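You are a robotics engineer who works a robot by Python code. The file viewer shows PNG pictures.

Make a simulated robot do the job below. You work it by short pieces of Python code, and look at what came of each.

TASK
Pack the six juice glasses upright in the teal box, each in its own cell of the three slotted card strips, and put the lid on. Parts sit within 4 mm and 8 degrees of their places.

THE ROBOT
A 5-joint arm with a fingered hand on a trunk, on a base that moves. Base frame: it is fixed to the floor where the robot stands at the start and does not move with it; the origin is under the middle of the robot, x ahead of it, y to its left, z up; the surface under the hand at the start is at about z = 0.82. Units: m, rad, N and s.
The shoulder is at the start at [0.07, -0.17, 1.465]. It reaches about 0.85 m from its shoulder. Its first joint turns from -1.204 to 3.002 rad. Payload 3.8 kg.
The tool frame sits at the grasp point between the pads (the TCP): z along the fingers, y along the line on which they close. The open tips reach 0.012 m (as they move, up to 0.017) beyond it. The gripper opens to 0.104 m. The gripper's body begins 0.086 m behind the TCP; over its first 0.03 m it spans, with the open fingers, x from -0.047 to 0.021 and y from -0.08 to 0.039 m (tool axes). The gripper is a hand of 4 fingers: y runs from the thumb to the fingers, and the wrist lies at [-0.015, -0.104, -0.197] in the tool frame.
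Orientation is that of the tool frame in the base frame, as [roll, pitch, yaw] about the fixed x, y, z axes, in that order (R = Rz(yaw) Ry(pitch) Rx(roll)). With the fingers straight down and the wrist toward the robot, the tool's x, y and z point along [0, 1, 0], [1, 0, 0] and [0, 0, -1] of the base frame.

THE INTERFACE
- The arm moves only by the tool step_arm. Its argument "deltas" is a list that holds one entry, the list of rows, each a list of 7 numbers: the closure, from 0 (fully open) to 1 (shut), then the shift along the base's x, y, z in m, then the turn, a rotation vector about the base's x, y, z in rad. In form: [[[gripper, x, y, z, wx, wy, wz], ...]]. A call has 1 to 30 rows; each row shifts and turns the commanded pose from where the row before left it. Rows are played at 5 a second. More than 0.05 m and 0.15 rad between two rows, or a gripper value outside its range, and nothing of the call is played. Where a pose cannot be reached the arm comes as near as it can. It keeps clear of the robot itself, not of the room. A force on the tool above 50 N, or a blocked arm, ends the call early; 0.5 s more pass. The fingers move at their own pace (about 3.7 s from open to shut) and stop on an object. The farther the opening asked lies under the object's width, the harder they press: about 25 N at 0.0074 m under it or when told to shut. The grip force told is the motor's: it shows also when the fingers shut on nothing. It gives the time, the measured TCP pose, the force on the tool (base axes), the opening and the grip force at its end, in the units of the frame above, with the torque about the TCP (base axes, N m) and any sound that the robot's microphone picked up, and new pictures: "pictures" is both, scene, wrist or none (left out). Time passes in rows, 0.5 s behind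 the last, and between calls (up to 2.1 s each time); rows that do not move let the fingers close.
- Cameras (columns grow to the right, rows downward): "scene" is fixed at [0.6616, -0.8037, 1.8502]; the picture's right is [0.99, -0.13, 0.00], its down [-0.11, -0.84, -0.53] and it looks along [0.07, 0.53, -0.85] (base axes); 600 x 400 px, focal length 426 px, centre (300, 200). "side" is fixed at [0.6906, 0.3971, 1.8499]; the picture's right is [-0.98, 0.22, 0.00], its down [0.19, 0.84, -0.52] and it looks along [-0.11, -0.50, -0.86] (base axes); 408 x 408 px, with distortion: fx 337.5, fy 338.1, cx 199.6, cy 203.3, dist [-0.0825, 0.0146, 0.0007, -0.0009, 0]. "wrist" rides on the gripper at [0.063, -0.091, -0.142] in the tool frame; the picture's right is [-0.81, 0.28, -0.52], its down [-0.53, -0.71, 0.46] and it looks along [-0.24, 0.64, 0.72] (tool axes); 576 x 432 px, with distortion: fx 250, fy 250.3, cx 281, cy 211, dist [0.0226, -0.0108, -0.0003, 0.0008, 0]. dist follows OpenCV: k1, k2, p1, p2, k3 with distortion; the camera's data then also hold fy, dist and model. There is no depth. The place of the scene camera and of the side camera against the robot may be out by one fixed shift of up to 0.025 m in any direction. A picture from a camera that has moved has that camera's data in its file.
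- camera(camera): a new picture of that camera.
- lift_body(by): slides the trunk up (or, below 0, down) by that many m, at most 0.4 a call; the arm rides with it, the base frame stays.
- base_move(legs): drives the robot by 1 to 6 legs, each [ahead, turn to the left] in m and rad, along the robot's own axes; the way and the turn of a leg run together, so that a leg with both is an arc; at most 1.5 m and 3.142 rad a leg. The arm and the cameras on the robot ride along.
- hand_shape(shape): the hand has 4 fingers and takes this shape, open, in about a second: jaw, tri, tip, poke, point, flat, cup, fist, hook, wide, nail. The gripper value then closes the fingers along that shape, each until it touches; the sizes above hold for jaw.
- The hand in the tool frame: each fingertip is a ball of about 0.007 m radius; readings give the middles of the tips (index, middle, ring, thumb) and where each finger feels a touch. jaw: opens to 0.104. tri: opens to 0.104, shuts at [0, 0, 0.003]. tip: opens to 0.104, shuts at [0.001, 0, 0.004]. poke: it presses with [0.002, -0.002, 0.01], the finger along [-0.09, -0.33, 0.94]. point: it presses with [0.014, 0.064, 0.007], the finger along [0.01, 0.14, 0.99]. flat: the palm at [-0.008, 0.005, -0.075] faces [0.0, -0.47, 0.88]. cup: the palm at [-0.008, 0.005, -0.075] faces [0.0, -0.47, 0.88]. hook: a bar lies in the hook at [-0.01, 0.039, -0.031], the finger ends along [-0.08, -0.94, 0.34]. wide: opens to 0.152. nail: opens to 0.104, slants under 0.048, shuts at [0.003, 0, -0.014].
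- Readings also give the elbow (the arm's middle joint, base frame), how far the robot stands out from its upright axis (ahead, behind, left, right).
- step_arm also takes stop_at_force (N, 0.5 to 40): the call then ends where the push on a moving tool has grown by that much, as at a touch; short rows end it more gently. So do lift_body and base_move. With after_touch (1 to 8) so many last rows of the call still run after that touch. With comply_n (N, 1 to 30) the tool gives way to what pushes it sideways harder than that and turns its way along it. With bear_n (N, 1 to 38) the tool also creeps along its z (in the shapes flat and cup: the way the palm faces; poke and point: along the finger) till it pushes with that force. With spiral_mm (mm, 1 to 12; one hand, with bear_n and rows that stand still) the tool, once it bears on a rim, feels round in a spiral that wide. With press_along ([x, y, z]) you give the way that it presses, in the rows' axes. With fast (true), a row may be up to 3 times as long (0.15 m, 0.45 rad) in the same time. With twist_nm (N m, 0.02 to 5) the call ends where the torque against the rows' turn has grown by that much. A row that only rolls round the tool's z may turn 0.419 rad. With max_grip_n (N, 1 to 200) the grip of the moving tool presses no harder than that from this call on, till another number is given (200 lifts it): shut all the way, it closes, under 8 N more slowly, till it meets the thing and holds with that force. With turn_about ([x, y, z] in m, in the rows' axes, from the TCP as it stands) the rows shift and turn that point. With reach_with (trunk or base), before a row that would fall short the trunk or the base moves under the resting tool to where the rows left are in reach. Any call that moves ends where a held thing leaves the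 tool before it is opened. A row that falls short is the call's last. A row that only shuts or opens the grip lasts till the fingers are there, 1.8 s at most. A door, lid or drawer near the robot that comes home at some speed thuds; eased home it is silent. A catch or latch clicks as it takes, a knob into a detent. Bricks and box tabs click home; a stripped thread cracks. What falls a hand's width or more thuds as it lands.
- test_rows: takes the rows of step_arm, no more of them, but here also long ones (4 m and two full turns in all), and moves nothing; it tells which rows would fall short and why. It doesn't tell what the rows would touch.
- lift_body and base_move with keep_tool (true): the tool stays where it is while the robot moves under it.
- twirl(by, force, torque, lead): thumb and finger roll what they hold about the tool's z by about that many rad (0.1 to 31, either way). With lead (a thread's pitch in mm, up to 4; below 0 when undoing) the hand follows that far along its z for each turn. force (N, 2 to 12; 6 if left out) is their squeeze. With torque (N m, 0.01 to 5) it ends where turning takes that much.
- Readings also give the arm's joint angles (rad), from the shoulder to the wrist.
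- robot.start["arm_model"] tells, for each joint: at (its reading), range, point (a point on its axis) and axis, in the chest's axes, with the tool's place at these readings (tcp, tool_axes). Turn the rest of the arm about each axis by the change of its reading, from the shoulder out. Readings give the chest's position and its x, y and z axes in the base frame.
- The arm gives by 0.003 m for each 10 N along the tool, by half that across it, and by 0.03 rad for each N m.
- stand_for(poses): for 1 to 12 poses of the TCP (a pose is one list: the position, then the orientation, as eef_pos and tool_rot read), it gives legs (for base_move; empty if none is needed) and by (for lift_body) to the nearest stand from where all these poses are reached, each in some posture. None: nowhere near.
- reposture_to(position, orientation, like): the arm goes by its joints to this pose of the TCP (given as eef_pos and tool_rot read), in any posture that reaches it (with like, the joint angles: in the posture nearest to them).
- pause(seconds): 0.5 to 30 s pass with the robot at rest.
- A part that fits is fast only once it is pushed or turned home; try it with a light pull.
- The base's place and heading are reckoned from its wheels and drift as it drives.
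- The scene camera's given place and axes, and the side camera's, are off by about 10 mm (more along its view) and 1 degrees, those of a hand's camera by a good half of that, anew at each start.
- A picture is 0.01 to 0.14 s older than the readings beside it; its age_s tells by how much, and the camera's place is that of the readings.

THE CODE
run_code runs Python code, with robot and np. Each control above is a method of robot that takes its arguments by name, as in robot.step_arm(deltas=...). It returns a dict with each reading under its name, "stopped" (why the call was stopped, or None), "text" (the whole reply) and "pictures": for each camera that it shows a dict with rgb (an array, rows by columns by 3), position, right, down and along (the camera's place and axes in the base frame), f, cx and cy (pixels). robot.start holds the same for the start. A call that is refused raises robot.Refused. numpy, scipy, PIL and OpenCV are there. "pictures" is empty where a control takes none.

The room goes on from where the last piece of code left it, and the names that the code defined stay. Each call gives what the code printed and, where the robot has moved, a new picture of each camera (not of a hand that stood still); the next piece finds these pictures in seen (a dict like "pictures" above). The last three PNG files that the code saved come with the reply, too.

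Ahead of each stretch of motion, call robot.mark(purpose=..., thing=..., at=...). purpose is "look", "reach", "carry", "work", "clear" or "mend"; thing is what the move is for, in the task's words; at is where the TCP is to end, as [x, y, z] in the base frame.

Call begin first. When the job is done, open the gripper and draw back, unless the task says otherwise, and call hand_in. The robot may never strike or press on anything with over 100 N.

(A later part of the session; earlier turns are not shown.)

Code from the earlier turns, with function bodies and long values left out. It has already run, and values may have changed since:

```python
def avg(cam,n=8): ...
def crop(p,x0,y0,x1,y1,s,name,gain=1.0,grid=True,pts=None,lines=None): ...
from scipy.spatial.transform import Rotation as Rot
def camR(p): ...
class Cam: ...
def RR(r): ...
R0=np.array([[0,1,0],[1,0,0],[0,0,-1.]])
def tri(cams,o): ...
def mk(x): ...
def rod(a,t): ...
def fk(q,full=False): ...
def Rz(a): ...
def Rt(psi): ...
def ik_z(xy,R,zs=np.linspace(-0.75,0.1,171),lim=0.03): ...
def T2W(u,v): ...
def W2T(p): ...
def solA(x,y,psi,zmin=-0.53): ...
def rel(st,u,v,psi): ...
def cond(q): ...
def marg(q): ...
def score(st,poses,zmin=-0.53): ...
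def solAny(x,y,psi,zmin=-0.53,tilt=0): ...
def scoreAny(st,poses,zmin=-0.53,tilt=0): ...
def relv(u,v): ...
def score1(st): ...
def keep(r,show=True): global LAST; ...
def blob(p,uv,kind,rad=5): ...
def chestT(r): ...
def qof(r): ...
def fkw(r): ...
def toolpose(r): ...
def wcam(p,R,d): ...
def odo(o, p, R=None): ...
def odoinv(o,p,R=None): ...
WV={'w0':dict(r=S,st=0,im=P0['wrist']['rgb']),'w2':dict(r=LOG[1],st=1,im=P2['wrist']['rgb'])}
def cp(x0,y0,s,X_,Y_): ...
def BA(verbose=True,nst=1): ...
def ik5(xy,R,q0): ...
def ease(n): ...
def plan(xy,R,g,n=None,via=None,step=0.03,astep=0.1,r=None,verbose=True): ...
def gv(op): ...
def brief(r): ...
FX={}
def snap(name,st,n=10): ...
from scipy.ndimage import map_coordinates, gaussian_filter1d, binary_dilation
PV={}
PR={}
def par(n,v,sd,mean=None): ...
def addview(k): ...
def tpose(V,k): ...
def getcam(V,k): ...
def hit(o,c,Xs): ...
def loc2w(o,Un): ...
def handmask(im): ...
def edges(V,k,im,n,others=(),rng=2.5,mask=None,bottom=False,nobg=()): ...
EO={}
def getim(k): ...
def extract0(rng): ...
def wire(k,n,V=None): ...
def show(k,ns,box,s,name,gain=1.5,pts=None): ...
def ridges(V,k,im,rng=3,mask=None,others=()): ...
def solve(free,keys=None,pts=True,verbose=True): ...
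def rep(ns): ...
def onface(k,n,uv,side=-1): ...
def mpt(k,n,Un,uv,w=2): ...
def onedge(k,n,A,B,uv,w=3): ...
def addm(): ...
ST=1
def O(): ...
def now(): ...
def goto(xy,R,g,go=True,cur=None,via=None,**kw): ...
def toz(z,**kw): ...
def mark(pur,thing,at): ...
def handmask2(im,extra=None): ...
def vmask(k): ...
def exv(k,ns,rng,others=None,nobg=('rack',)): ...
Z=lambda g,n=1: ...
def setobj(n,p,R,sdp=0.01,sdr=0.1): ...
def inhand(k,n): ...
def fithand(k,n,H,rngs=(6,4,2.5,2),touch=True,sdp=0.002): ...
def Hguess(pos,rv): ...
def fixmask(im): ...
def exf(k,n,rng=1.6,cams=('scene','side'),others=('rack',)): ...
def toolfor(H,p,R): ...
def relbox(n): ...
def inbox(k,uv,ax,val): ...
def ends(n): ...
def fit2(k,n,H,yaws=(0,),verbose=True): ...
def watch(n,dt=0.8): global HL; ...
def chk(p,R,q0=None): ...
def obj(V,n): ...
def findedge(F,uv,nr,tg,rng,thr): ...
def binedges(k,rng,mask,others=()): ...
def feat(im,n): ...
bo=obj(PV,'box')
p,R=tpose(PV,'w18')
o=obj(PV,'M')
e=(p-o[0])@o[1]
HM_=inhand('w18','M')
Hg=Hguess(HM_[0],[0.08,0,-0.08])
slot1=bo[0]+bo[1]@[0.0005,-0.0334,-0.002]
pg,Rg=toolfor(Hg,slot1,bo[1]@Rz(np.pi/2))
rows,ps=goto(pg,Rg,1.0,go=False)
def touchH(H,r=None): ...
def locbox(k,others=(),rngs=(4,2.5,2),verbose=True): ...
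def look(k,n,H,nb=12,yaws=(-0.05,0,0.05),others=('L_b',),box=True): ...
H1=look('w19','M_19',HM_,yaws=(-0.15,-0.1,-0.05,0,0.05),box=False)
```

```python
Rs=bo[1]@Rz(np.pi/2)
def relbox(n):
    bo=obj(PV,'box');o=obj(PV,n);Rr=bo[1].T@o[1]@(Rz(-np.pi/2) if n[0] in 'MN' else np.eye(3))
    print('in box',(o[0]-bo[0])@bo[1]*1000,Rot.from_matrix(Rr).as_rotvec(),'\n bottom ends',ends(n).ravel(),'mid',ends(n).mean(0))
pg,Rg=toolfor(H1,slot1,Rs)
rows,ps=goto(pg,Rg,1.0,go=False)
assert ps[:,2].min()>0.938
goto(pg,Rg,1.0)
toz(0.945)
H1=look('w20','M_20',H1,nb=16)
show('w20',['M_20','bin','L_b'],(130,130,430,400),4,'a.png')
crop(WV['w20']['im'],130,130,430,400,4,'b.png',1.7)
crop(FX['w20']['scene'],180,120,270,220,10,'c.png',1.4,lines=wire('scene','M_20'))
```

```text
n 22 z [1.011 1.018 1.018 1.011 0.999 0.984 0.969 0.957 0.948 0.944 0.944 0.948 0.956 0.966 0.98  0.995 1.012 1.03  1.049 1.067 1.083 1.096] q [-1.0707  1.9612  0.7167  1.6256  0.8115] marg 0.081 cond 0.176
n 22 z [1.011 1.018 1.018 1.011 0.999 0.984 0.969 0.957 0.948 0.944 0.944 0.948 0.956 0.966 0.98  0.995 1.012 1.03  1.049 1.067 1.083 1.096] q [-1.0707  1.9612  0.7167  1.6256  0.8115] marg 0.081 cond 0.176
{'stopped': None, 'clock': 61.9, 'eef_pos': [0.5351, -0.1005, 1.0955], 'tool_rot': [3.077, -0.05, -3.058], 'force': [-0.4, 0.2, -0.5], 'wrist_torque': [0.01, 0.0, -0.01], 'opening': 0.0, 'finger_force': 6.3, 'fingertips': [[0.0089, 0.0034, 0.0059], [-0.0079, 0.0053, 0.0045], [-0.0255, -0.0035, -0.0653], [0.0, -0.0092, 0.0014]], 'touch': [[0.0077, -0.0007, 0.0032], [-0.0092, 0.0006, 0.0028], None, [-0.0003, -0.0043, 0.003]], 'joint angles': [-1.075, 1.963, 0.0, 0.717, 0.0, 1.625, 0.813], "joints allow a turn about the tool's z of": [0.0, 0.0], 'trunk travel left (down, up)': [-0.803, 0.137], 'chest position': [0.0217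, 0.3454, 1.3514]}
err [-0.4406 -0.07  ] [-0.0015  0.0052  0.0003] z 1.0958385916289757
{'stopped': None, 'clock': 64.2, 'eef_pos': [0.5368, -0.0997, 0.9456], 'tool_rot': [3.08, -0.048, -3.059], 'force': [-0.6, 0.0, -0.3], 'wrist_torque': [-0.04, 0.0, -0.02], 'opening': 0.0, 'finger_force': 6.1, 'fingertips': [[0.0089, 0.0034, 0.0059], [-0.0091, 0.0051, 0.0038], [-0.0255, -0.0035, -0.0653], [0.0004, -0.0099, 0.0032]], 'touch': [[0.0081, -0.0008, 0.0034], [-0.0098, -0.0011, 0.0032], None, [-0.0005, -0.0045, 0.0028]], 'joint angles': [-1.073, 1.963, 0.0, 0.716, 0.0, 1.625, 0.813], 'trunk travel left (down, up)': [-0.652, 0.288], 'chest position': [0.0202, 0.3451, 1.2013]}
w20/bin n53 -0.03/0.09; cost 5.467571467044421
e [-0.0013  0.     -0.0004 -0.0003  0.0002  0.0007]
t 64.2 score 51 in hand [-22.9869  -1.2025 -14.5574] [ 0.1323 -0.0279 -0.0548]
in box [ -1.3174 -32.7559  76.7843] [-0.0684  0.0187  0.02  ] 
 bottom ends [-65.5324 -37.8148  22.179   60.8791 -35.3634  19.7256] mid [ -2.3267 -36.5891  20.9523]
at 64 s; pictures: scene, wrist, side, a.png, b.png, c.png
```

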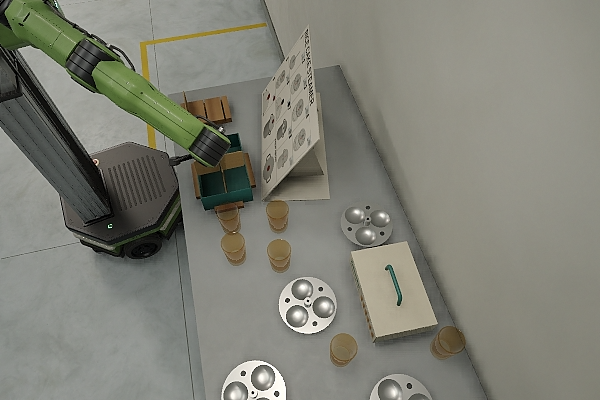

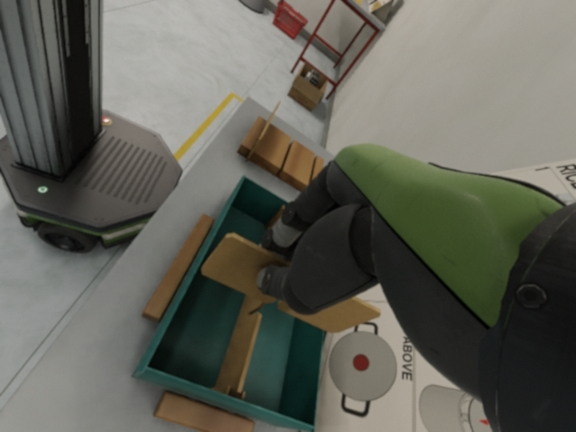

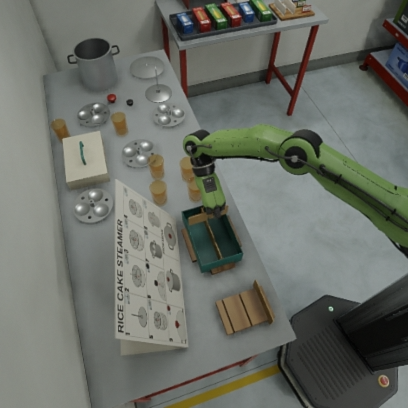

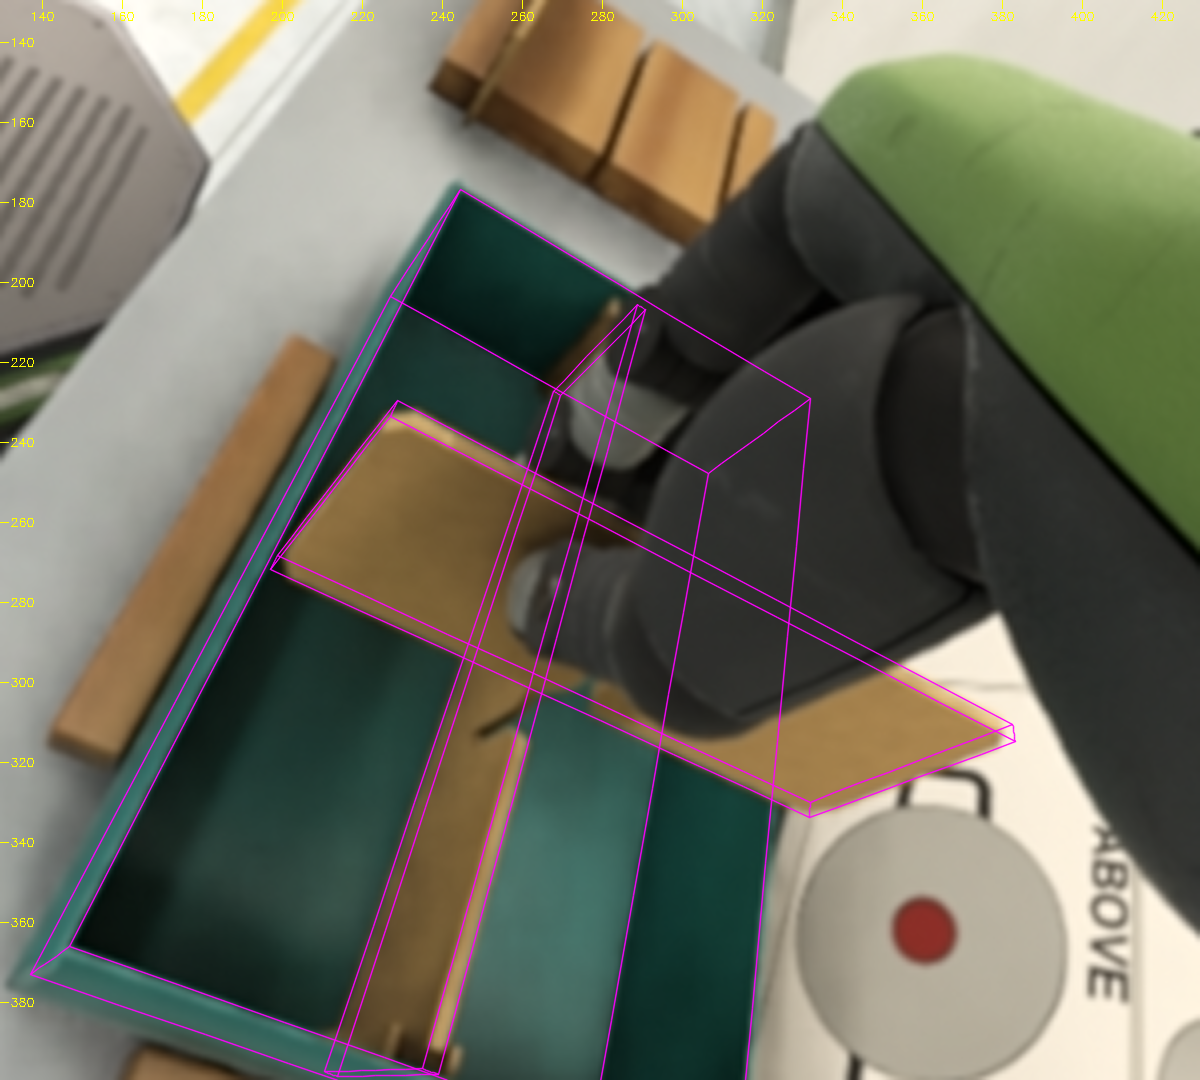

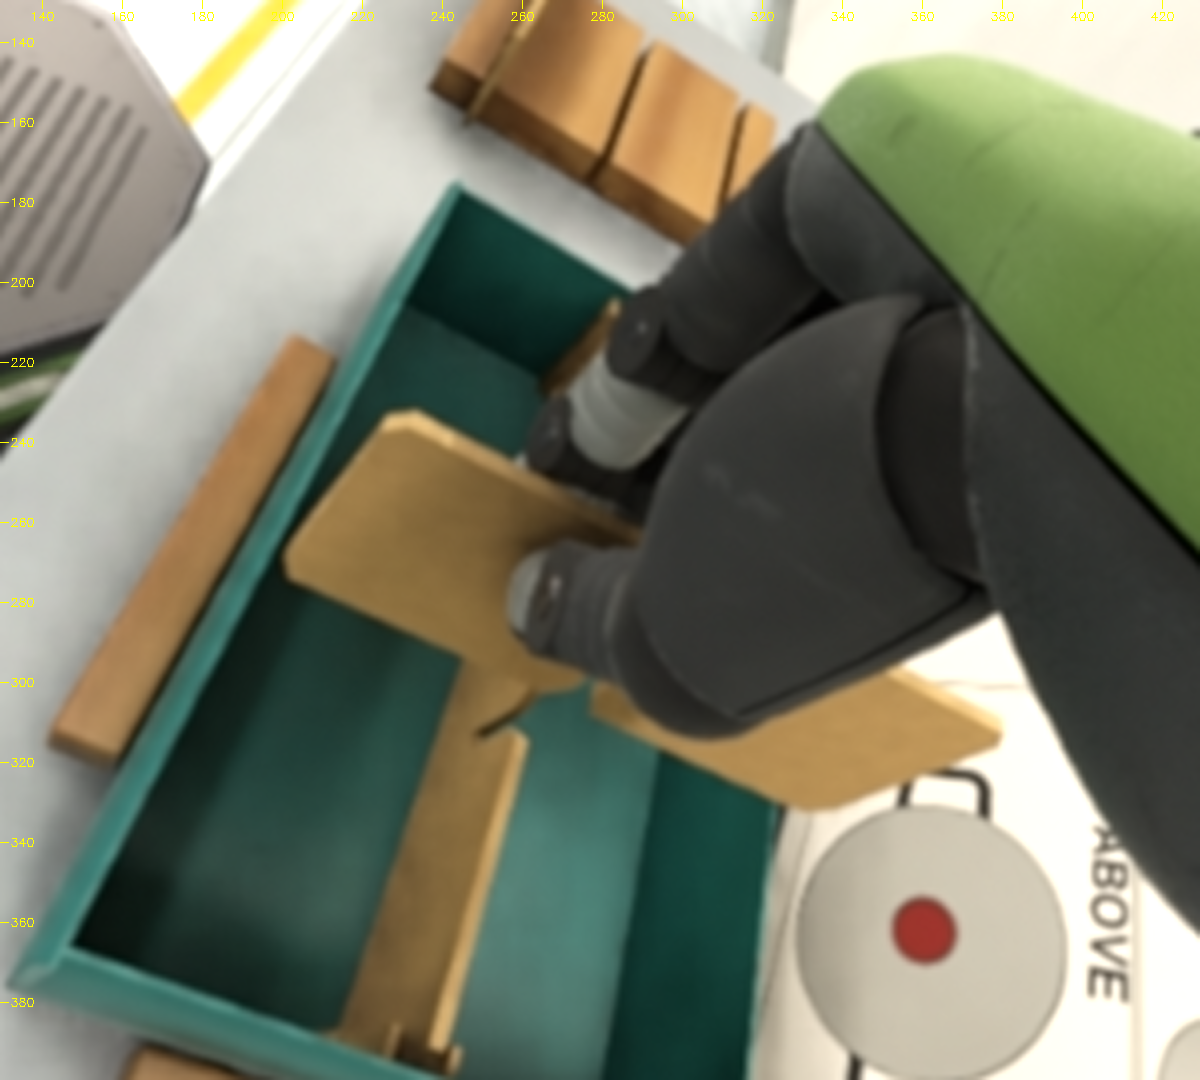

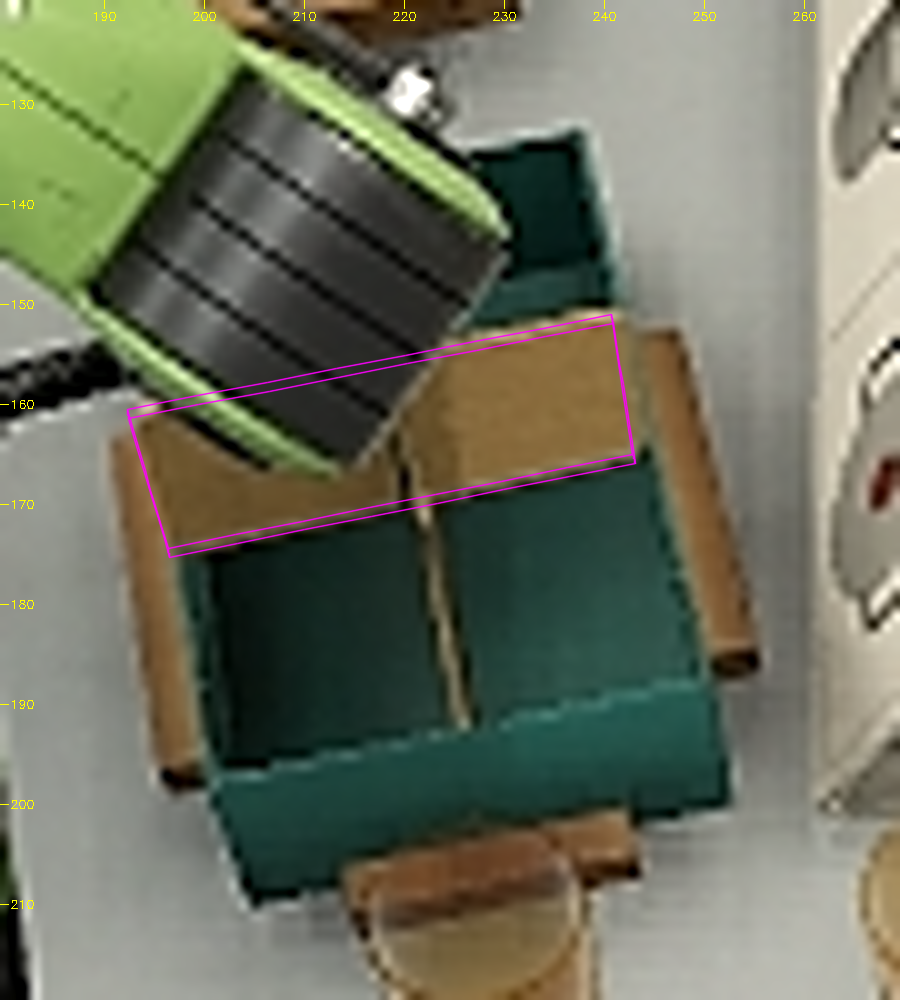

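```python
PR['M_19']=(PR['M_19'][0],np.array([0.003]*3+[0.1]*3))
PR['M_20']=(PR['M_20'][0],np.array([0.003]*3+[0.1]*3))
for rng in (2.2,1.8):
    exf('w20','M_20',rng,others=());exf('w19','M_19',1.6,cams=('scene',),others=('rack',))
    EO['w20','L_b']=edges(PV,'w20',getim('w20'),'L_b',['M_20'],2,vmask('w20'),bottom=True);E=EO['w20','L_b'];EO['w20','L_b']=E[(np.abs(E[:,1])<0.8)&(E[:,1]<-0.4)]
    sd=solve(list(PR),verbose=False)
solve(['M_20'],[kk for kk in EO if kk[1]=='M_20'],False)
rep(['wr','odo1','box','binS','sS','N','ew20']);relbox('L_b');relbox('M_20');bo=obj(PV,'box')
H1=inhand('w20','M_20');print(H1[0]*1000,Rot.from_matrix(H1[1]@R0).as_rotvec())
for a,b in [(476,741),(480,731),(523,709),(529,698),(516,734)]: print(onface('w20','L_b',cp(130,130,4,a,b))*1000)
crop(FX['w20']['scene'],180,140,260,200,14,'c.png',1.4,lines=wire('scene','M_20'))
crop(FX['w20']['side'],175,195,245,250,14,'b.png',1.6,lines=wire('side','M_20'))
```

```text
w20/M_20 n58 0.00/0.13; scene:w20/M_20 n3 -0.04/0.13; side:w20/M_20 n5 -0.49/0.56; cost 5.57712281066741
wr [-0.003   0.0082 -0.0012 -0.0012  0.0053 -0.0064] [0.0004 0.0004 0.0005 0.001  0.0011 0.0009]
odo1 [ 0.007  -0.0098 -0.0069] [0.0006 0.0006 0.0019]
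box [ 0.5626 -0.0771  0.8823  0.1124] [0.0006 0.0006 0.0005 0.0022]
binS [0.1297 0.1964 0.0579 0.0031] [0.0002 0.0003 0.0002 0.0001]
sS [0.0032 0.195  0.1274 0.0562] [0.     0.0005 0.0005 0.0003]
N [0.465  0.1682 0.8801 0.113  0.0001 0.0006] [0.0009 0.0008 0.0009 0.0025 0.0019 0.0035]
ew20 [-0.0005 -0.0001 -0.0004 -0.0003  0.0001  0.0007] [0.0004 0.0004 0.0003 0.001  0.0009 0.0009]
in box [ 0.5326 -0.5276 -2.0686] [-0.0001 -0.0032 -0.0014] 
 bottom ends [  0.845   96.9802 -58.2994   0.5804 -98.0424 -58.288 ] mid [  0.7127  -0.5311 -58.2937]
in box [ -0.7904 -32.1325  75.8559] [-0.0696  0.0192  0.0206] 
 bottom ends [-65.5026 -37.3256  21.0422  61.8497 -34.7832  18.5117] mid [ -1.8264 -36.0544  19.777 ]
[-23.3343  -0.2161 -13.3876] [ 0.1336 -0.0274 -0.0553]
[ -1.5892 -33.5628 -24.1881]
[ -1.5892 -31.3296 -23.5386]
[ -1.5892 -32.2615   0.0248]
[ -1.5892 -30.2247   1.7568]
[ -1.5892 -37.8402   0.0361]
at 64 s; pictures: c.png, b.png
```

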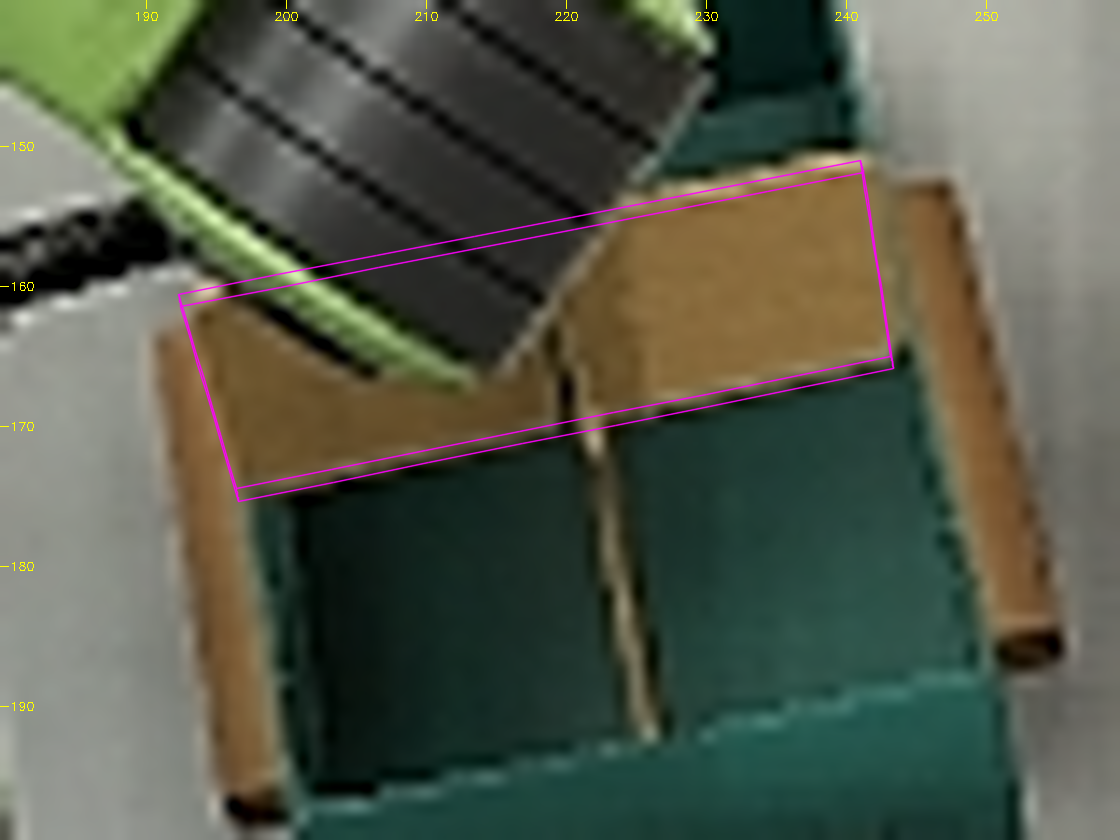

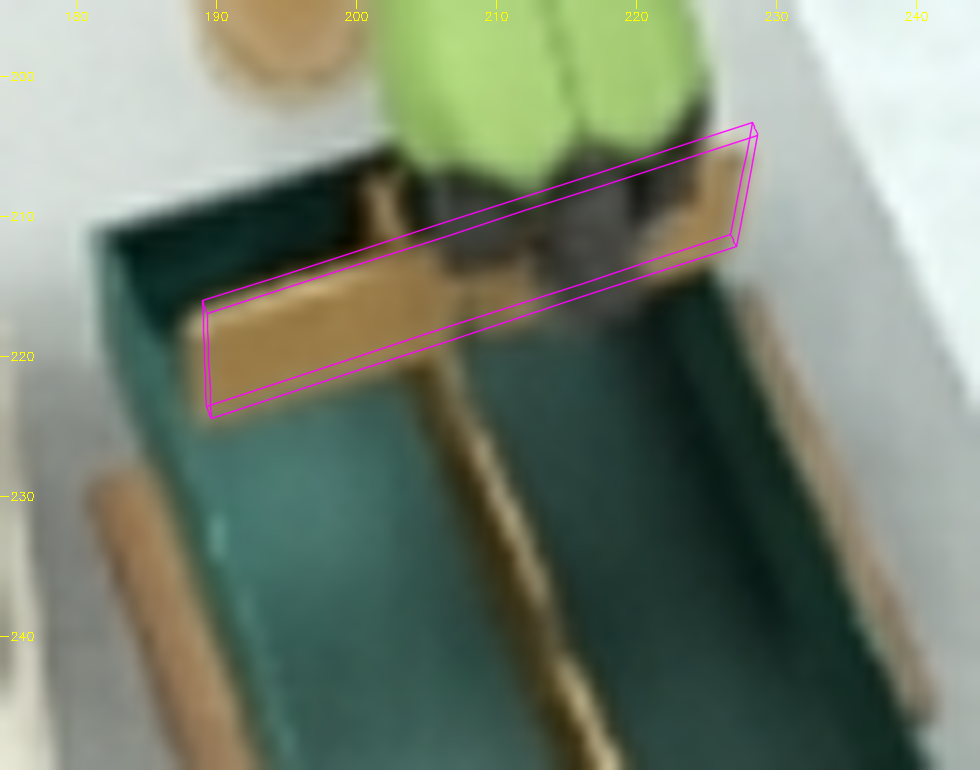

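```python
from scipy.ndimage import binary_opening
def fixmask(im):
    im=np.array(im,float);mx=im.max(2);mn=im.min(2)
    m=(((mx-mn)<0.2*mx)&(mx<95))|((im[...,1]>im[...,2]*1.4)&(im[...,1]>im[...,0]*1.12))
    return binary_dilation(binary_opening(m,np.ones((3,3))),iterations=2)
for rng in (2.2,1.8):
    exf('w20','M_20',rng,others=());E=EO['scene:w20','M_20'];EO['scene:w20','M_20']=E[E[:,1]<0.95]
    for k,n in (('w7','L_7'),('w8','L_8'),('w14','L_14')): exf(k,n,others=('rack',))
    sd=solve(list(PR),verbose=False)
solve(['M_20'],[kk for kk in EO if kk[1]=='M_20'],False)
rep(['wr','odo1','box','binS','sS','N','ew20']);relbox('L_b');relbox('M_20');bo=obj(PV,'box')
H1=inhand('w20','M_20');print(H1[0]*1000,Rot.from_matrix(H1[1]@R0).as_rotvec())
def resid(k,n):
    E=EO[k,n];e=((getcam(PV,k).proj(loc2w(obj(PV,n),E[:,:3]))-E[:,3:5])*E[:,5:7]).sum(1)
    g={}
    for a,b in zip(E[:,:3],e): g.setdefault(tuple(int(v) if abs(v)==1 else 0 for v in a),[]).append(b)
    print(k,{a:(len(b),round(float(np.median(b)),2)) for a,b in g.items()})
for k in('w20','scene:w20','side:w20'): resid(k,'M_20')
crop(FX['w20']['scene'],180,140,260,200,14,'c.png',1.4,lines=wire('scene','M_20')+wire('scene','L_b')+wire('scene','bin'))
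crop(FX['w20']['side'],175,195,245,250,14,'b.png',1.6,lines=wire('side','M_20')+wire('side','L_b')+wire('side','bin'))
```

```text
w20/M_20 n58 -0.00/0.14; scene:w20/M_20 n22 -0.01/0.18; side:w20/M_20 n15 -0.07/0.23; cost 8.773283558840623
wr [-0.003   0.0082 -0.0011 -0.0012  0.0053 -0.0063] [0.0004 0.0004 0.0005 0.001  0.0011 0.0009]
odo1 [ 0.0069 -0.0098 -0.0059] [0.0006 0.0006 0.0018]
box [ 0.5627 -0.077   0.8822  0.1133] [0.0006 0.0006 0.0005 0.0022]
binS [0.1298 0.1964 0.0579 0.0031] [0.0002 0.0003 0.0002 0.0001]
sS [0.0032 0.195  0.1276 0.0566] [0.     0.0005 0.0004 0.0003]
N [0.4648 0.168  0.8798 0.1139 0.0001 0.0009] [0.0009 0.0008 0.0008 0.0025 0.0019 0.0036]
ew20 [-0.0005 -0.0001 -0.0004 -0.0004 -0.      0.0008] [0.0004 0.0004 0.0003 0.0009 0.0009 0.0009]
in box [ 0.5312 -0.5875 -2.0692] [-0.0001 -0.0055 -0.0014] 
 bottom ends [  0.9732  96.8934 -58.6538   0.7075 -98.0773 -58.6398] mid [  0.8403  -0.5919 -58.6468]
in box [ -0.7333 -31.7423  75.3869] [-0.0684  0.0139  0.018 ] 
 bottom ends [-65.2794 -36.7292  19.8746  62.3053 -34.4999  18.0178] mid [ -1.4871 -35.6146  18.9462]
[-23.4357   0.1326 -12.7917] [ 0.1321 -0.0325 -0.0527]
w20 {(-1, 0, -1): (20, -0.04), (-1, 0, 1): (7, 0.03), (1, 0, 1): (6, 0.14), (-1, -1, 0): (13, -0.06), (1, 1, 0): (12, -0.02)}
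scene:w20 {(-1, 0, -1): (14, 0.06), (1, 0, 1): (5, -0.45), (-1, -1, 0): (3, -0.03)}
side:w20 {(-1, 0, 1): (5, 0.07), (1, 0, -1): (8, -0.24), (1, 1, 0): (2, 0.5)}
at 64 s; pictures: c.png, b.png
```

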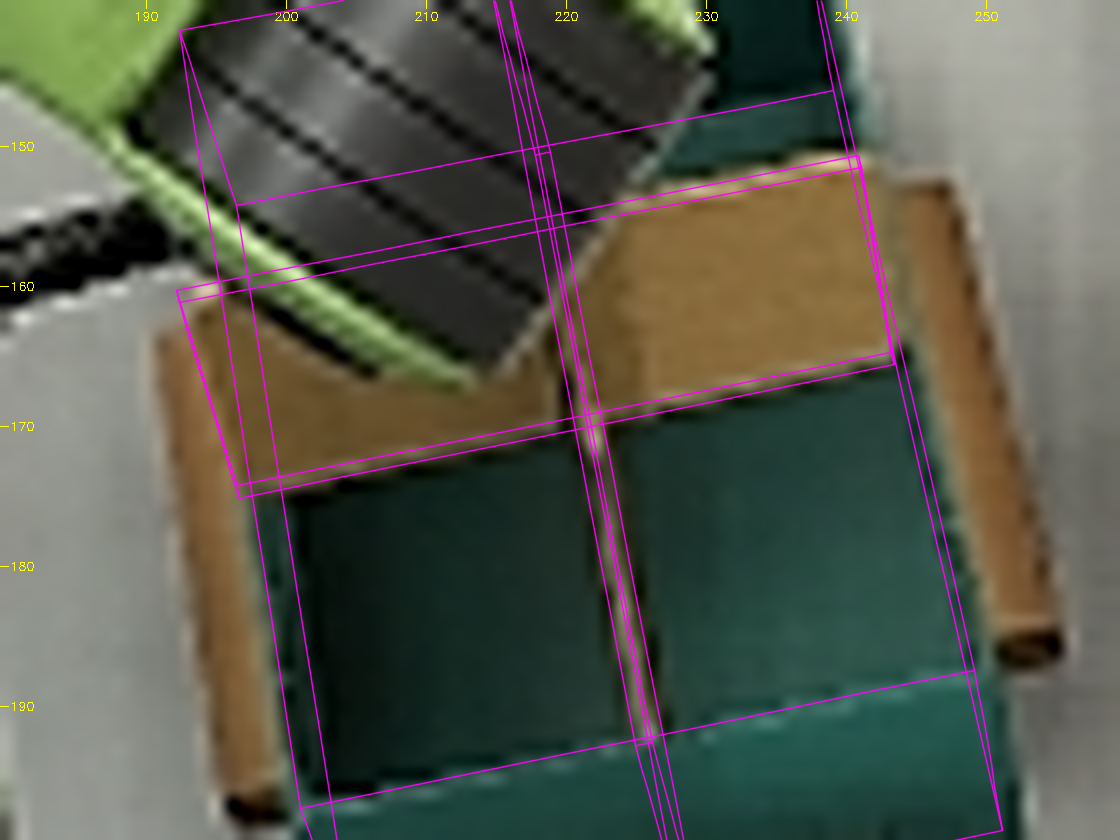

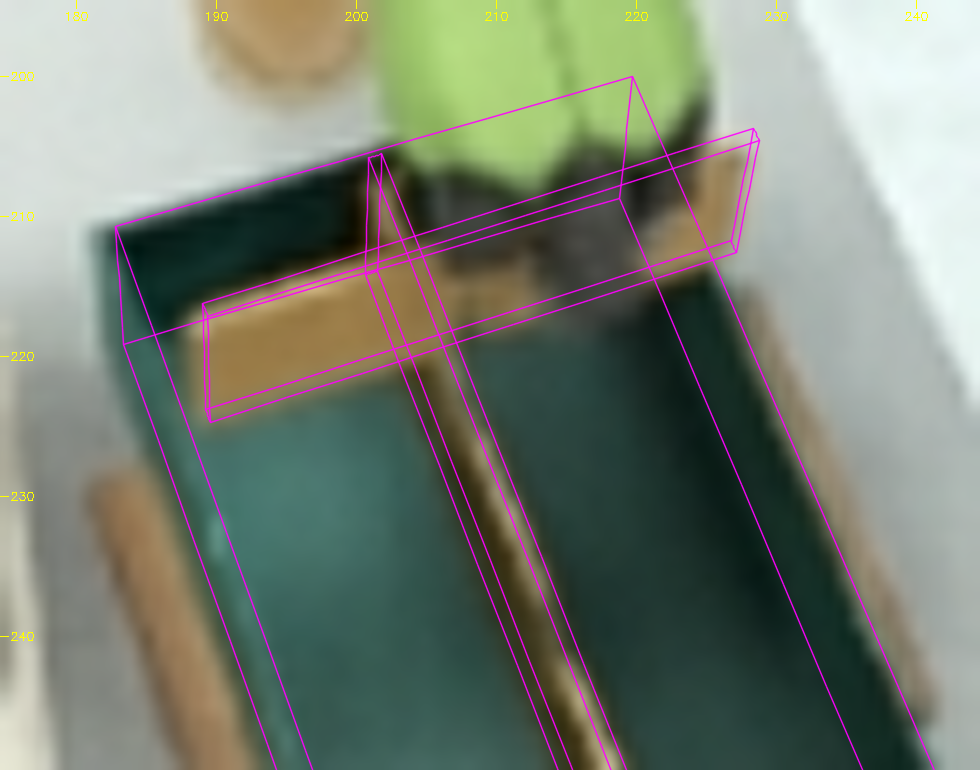

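```python
Rs=bo[1]@Rz(np.pi/2)
slot1=bo[0]+bo[1]@[0.0,-0.0337,-0.002]
pg,Rg=toolfor(H1,slot1,Rs)
rows,ps=goto(pg,Rg,1.0,cur=tpose(PV,'w20'),go=False)
assert ps[:,2].min()>0.932
goto(pg,Rg,1.0,cur=tpose(PV,'w20'),n=3)
toz(0.9305)
H1=look('w21','M_21',H1,nb=16)
show('w21',['M_21','bin'],(130,130,430,400),4,'a.png')
crop(FX['w21']['scene'],180,140,260,200,14,'c.png',1.4,lines=wire('scene','M_21'))
```

```text
n 2 z [0.968 0.994] q [-0.9858  1.9519  0.6441  1.7626  0.8672] marg 0.120 cond 0.141
n 3 z [0.959 0.979 0.994] q [-0.9858  1.9519  0.6441  1.7626  0.8672] marg 0.101 cond 0.141
{'stopped': None, 'clock': 65.1, 'eef_pos': [0.5373, -0.0998, 0.9937], 'tool_rot': [3.007, -0.029, -3.07], 'force': [-0.1, -0.2, 0.0], 'wrist_torque': [0.02, 0.0, 0.0], 'opening': 0.0, 'finger_force': 6.6, 'fingertips': [[0.0089, 0.0034, 0.0059], [-0.0091, 0.0051, 0.0038], [-0.0255, -0.0035, -0.0653], [-0.0007, -0.0088, 0.0031]], 'touch': [[0.0093, -0.0013, 0.0044], [-0.0087, -0.0001, 0.0021], None, [0.0011, -0.0038, 0.003]], 'joint angles': [-0.983, 1.951, 0.0, 0.646, 0.0, 1.761, 0.866], "joints allow a turn about the tool's z of": [0.0, 0.0], 'trunk travel left (down, up)': [-0.652, 0.288], 'chest position': [0.0205, 0.3451, 1.2012]}
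err [0.6216 0.5438] [ 0.0035 -0.0053  0.0013] z 0.9936511232947834
{'stopped': None, 'clock': 66.4, 'eef_pos': [0.5378, -0.1009, 0.9302], 'tool_rot': [3.009, -0.031, -3.072], 'force': [-0.8, 0.5, -0.1], 'wrist_torque': [-0.04, -0.03, 0.0], 'opening': 0.0, 'finger_force': 6.1, 'fingertips': [[0.0089, 0.0034, 0.0059], [-0.0091, 0.0051, 0.0038], [-0.0255, -0.0035, -0.0653], [-0.0007, -0.0088, 0.0031]], 'touch': [[0.009, -0.0008, 0.0042], [-0.0088, -0.0002, 0.0023], None, [-0.0005, -0.004, 0.0031]], 'joint angles': [-0.983, 1.953, 0.0, 0.644, 0.0, 1.765, 0.866], 'trunk travel left (down, up)': [-0.589, 0.351], 'chest position': [0.0199, 0.3471, 1.1356]}
w21/bin n50 0.05/0.12; cost 2.326036689994551
e [-0.0002 -0.0004  0.     -0.     -0.0001  0.0005]
t 66.4 score 53 in hand [-23.4393   0.1268 -13.0012] [ 0.1257 -0.0411 -0.0501]
in box [  0.4533 -33.044   59.7646] [ 0.0081 -0.013  -0.0011] 
 bottom ends [-62.6168 -32.5117   2.3662  64.9901 -32.6618   4.0193] mid [  1.1867 -32.5868   3.1927]
at 66 s; pictures: scene, wrist, side, a.png, c.png
```

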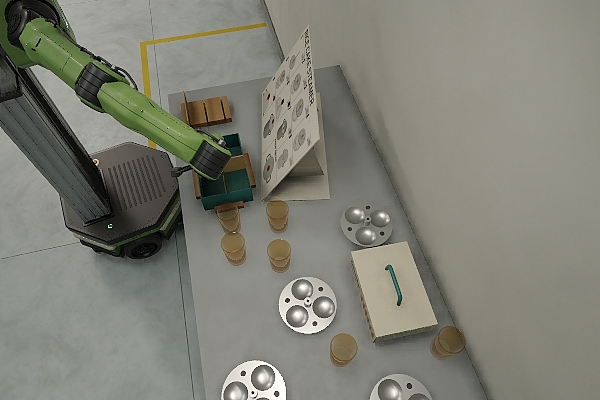

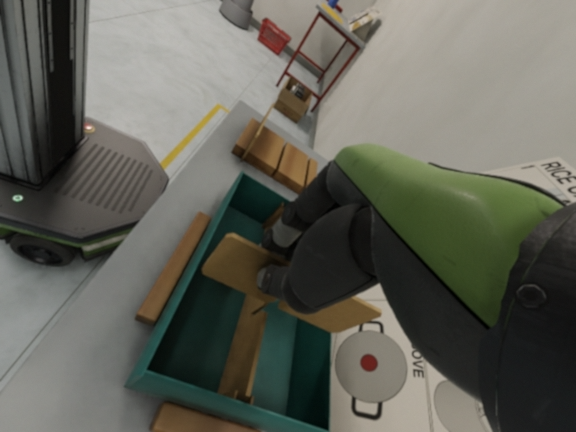

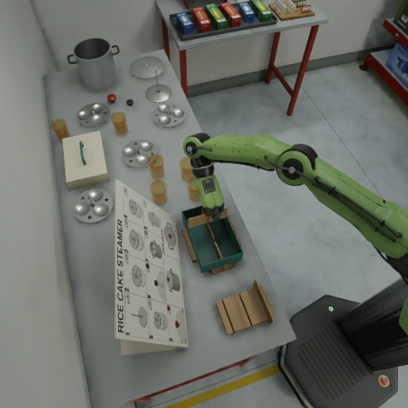

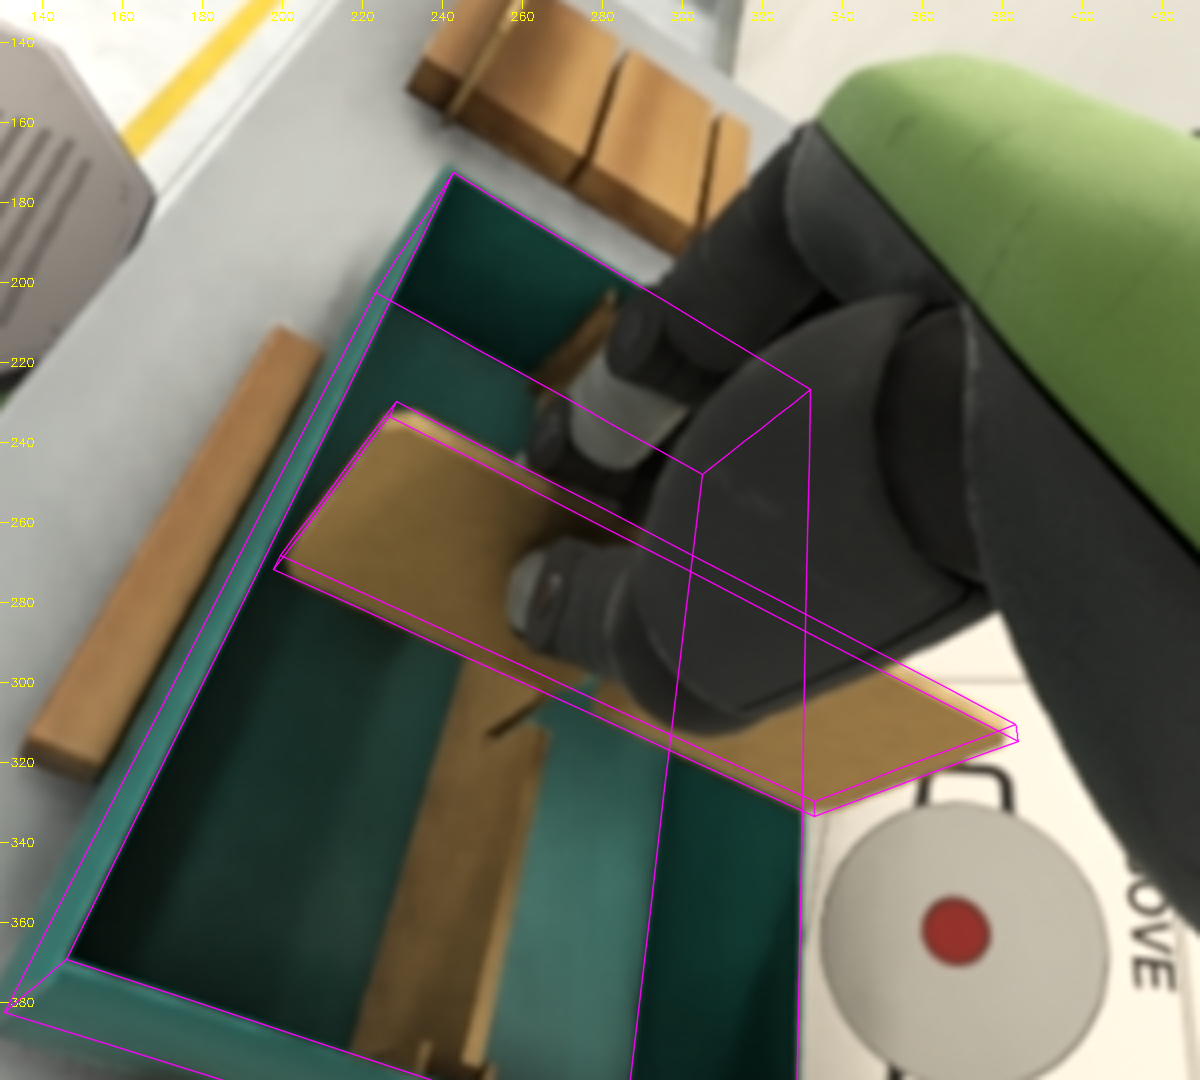

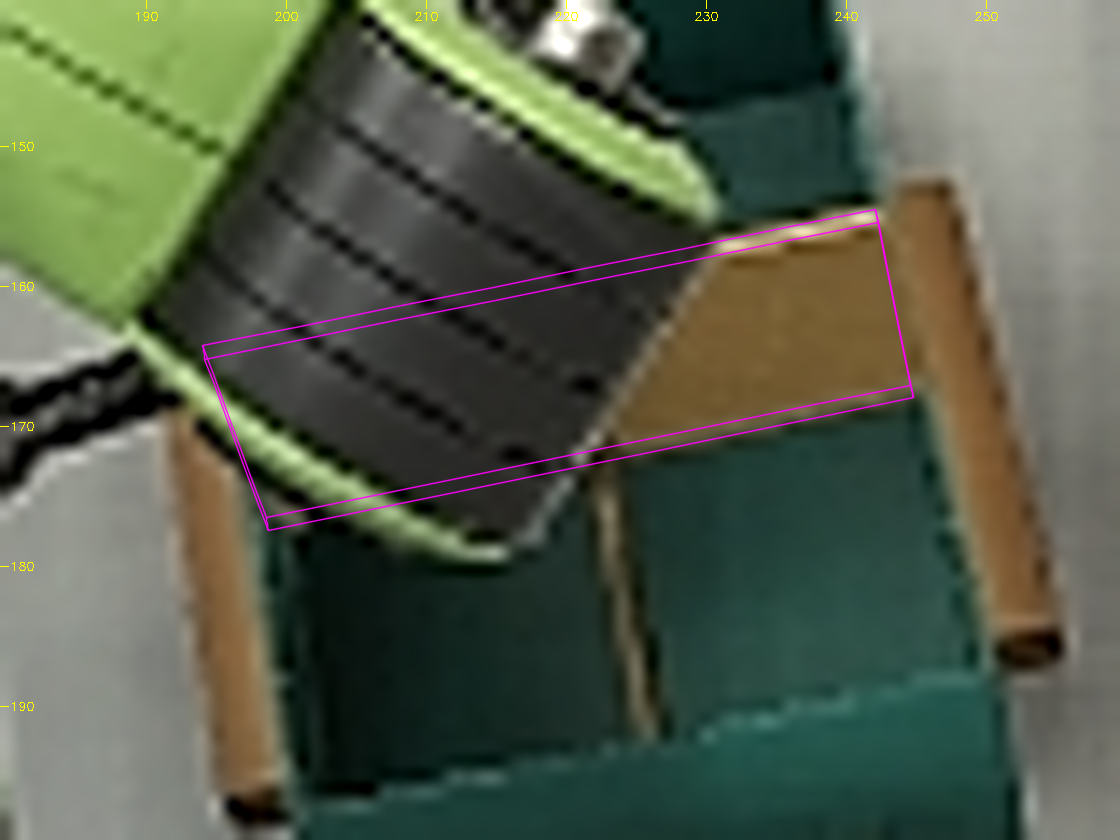

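```python
brief(robot.lift_body(by=-0.025,stop_at_force=3))
H1b=look('w22','M_22',H1,yaws=(0,))
crop(WV['w22']['im'],130,130,430,400,4,'a.png',1.8)
dev=np.abs(Rot.from_matrix(H1b[1]@H1[1].T).as_rotvec()).max();print(dev)
if LAST['stopped'] is None and dev<0.06:
    brief(robot.lift_body(by=-0.039,stop_at_force=3))
    H1b=look('w23','M_23',H1b,yaws=(0,))
    crop(WV['w23']['im'],100,110,430,432,4,'b.png',1.8)
```

```text
{'stopped': 'the force on the tool changed by as much as was asked; the commanded pose is now the measured one', 'clock': 68.5, 'eef_pos': [0.5367, -0.101, 0.9079], 'tool_rot': [3.004, -0.032, -3.072], 'force': [-1.8, 0.4, 0.7], 'wrist_torque': [0.0, 0.0, 0.04], 'opening': 0.0, 'finger_force': 6.4, 'fingertips': [[0.0089, 0.0034, 0.0059], [-0.0091, 0.0051, 0.0038], [-0.0255, -0.0035, -0.0653], [-0.0007, -0.0088, 0.0031]], 'touch': [[0.009, -0.001, 0.0041], [-0.0088, -0.0002, 0.0021], None, [0.0005, -0.0041, 0.0031]], 'joint angles': [-0.981, 1.951, 0.0, 0.641, 0.0, 1.772, 0.866], 'trunk travel left (down, up)': [-0.568, 0.372], 'chest position': [0.0208, 0.3451, 1.114]}
w22/bin n13 0.09/0.14; cost 2.5951781509712974
e [ 0.0005 -0.0001  0.0002  0.     -0.0002  0.    ]
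t 68.5 score 47 in hand [-20.4948   0.7014 -16.0197] [ 0.108  -0.186  -0.0539]
in box [ -2.3864 -33.7361  41.6122] [ 0.0266 -0.1577 -0.0078] 
 bottom ends [-56.5145 -31.6428 -24.2548  69.5168 -32.901   -4.2345] mid [  6.5012 -32.2719 -14.2446]
0.14385683835066324
at 69 s; pictures: scene, wrist, side, a.png
```

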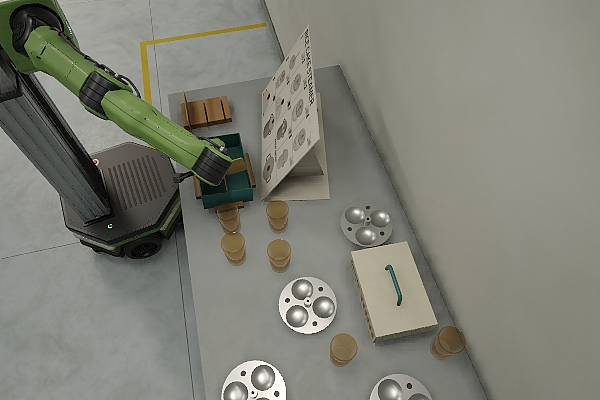

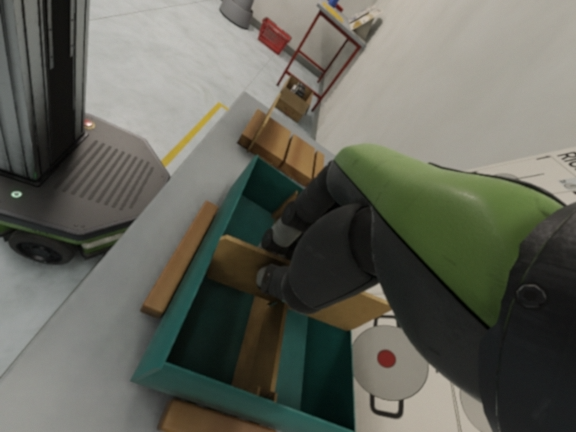

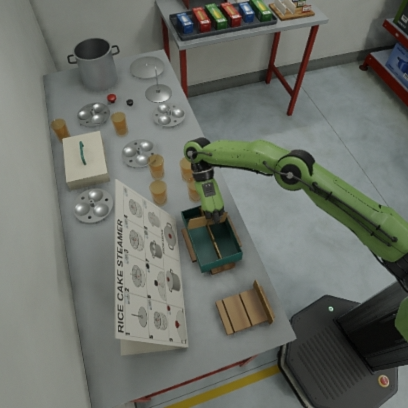

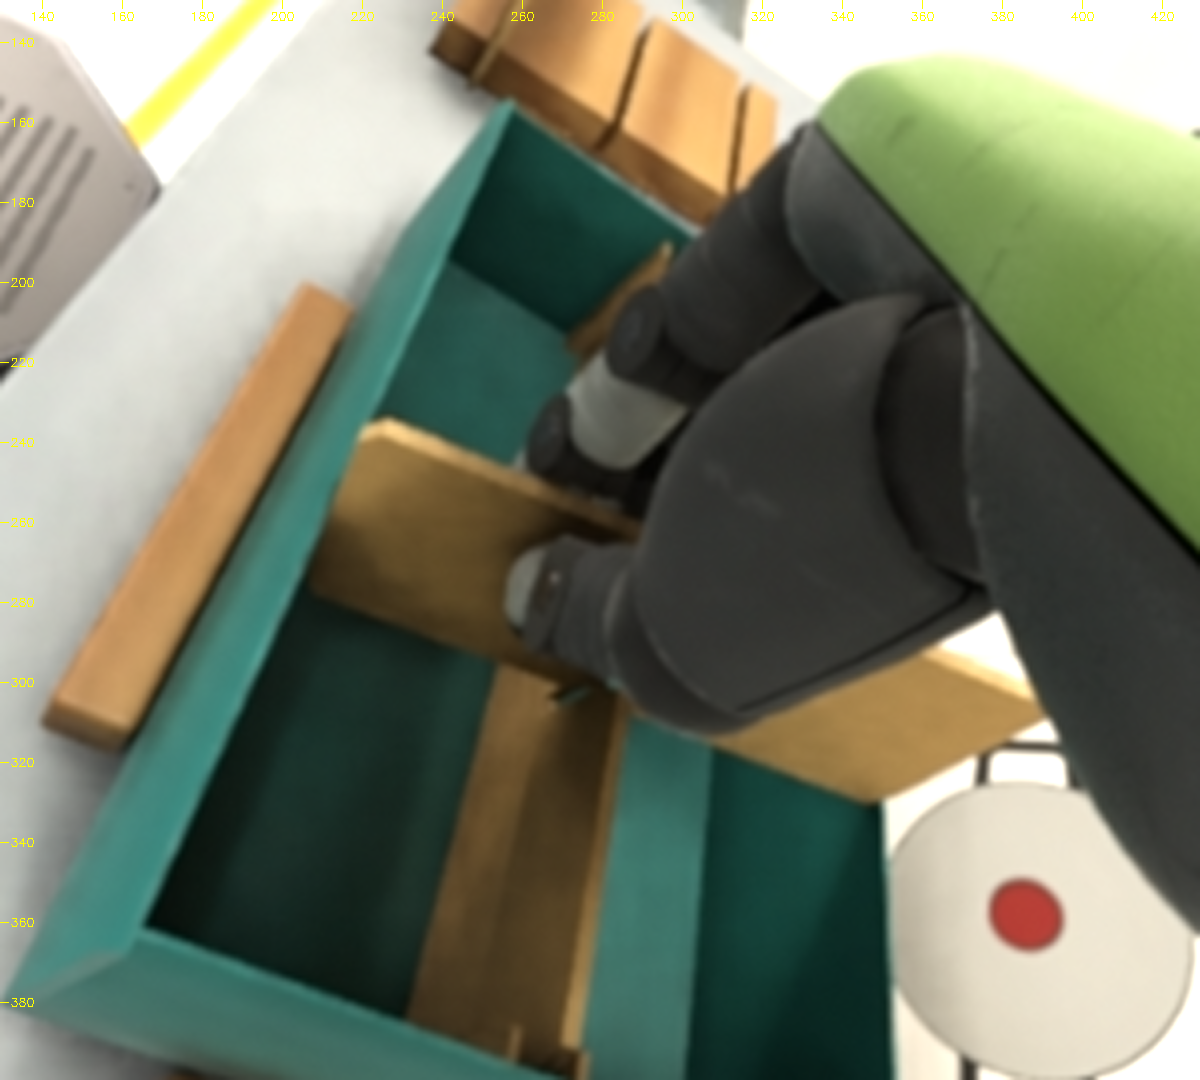

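```python
m=vmask('w22')
EO['w22','bin']=binedges('w22',2,m,['L_b','M_22']);solve(['ew22'],[('w22','bin')],False)
H1b=fit2('w22','M_22',H1b,(0,));relbox('M_22')
show('w22',['M_22','bin'],(130,130,430,400),4,'a.png')
p,R=tpose(PV,'w22');print(chk(p,R))
cen=H1b[0]+H1b[1]@[0,0,-0.045]
for pit in(0,0.05,0.1,0.158):
    for tl in(0,0.04,0.08,0.12):
        R2=bo[1]@Rot.from_rotvec([0,pit,0]).as_matrix()@bo[1].T@R
        p2=bo[0]+bo[1]@[-0.0003,-0.0337,0]-R2@cen
        R3=R2@rod([1,0,0],tl)
        print(pit,tl,(p2-p)@bo[1],chk(p2,R3))
```

```text
w22/bin n13 0.05/0.14; cost 1.6232225017818072
t 68.5 score 47 in hand [-20.4679   0.5766 -16.2612] [ 0.1072 -0.1848 -0.055 ]
in box [ -2.4136 -33.8706  41.8392] [ 0.0274 -0.1565 -0.0067] 
 bottom ends [-56.6194 -31.7949 -23.9643  69.4361 -32.9163  -4.0891] mid [  6.4083 -32.3556 -14.0267]
[(np.float64(-0.203), array([-0.98,  1.95,  0.64,  1.78,  0.87]), np.float64(0.174), np.float64(0.135))]
0 0 [-0.0049 -0.001   0.0026] [(np.float64(-0.217), array([-1.  ,  1.94,  0.66,  1.75,  0.85]), np.float64(0.157), np.float64(0.155))]
0 0.04 [-0.0049 -0.001   0.0026] [(np.float64(-0.245), array([-1.04,  1.94,  0.71,  1.66,  0.82]), np.float64(0.111), np.float64(0.189))]
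0 0.08 [-0.0049 -0.001   0.0026] [(np.float64(-0.269), array([-1.08,  1.94,  0.75,  1.57,  0.8 ]), np.float64(0.073), np.float64(0.214))]
0 0.12 [-0.0049 -0.001   0.0026] [(np.float64(-0.29), array([-1.11,  1.95,  0.78,  1.5 ,  0.78]), np.float64(0.039), np.float64(0.234))]
0.05 0 [-0.0034 -0.001   0.004 ] [(np.float64(-0.183), array([-0.99,  1.98,  0.58,  1.86,  0.91]), np.float64(0.149), np.float64(0.101))]
0.05 0.04 [-0.0034 -0.001   0.004 ] [(np.float64(-0.221), array([-1.04,  1.97,  0.64,  1.75,  0.87]), np.float64(0.108), np.float64(0.153))]
0.05 0.08 [-0.0034 -0.001   0.004 ] [(np.float64(-0.25), array([-1.09,  1.98,  0.69,  1.65,  0.85]), np.float64(0.064), np.float64(0.186))]
0.05 0.12 [-0.0034 -0.001   0.004 ] [(np.float64(-0.273), array([-1.13,  1.98,  0.73,  1.57,  0.83]), np.float64(0.026), np.float64(0.211))]
0.1 0 [-0.0019 -0.001   0.0052] []
0.1 0.04 [-0.0019 -0.001   0.0052] [(np.float64(-0.186), array([-1.04,  2.01,  0.55,  1.87,  0.94]), np.float64(0.113), np.float64(0.095))]
0.1 0.08 [-0.0019 -0.001   0.0052] [(np.float64(-0.224), array([-1.09,  2.01,  0.62,  1.75,  0.9 ]), np.float64(0.058), np.float64(0.148))]
0.1 0.12 [-0.0019 -0.001   0.0052] [(np.float64(-0.253), array([-1.14,  2.01,  0.67,  1.66,  0.87]), np.float64(0.015), np.float64(0.181))]
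0.158 0 [-0.     -0.001   0.0066] []
0.158 0.04 [-0.     -0.001   0.0066] []
0.158 0.08 [-0.     -0.001   0.0066] [(np.float64(-0.176), array([-1.09,  2.05,  0.49,  1.92,  0.97]), np.float64(0.065), np.float64(0.069))]
0.158 0.12 [-0.     -0.001   0.0066] [(np.float64(-0.221), array([-1.14,  2.05,  0.57,  1.78,  0.93]), np.float64(0.007), np.float64(0.132))]
at 69 s; pictures: a.png
```

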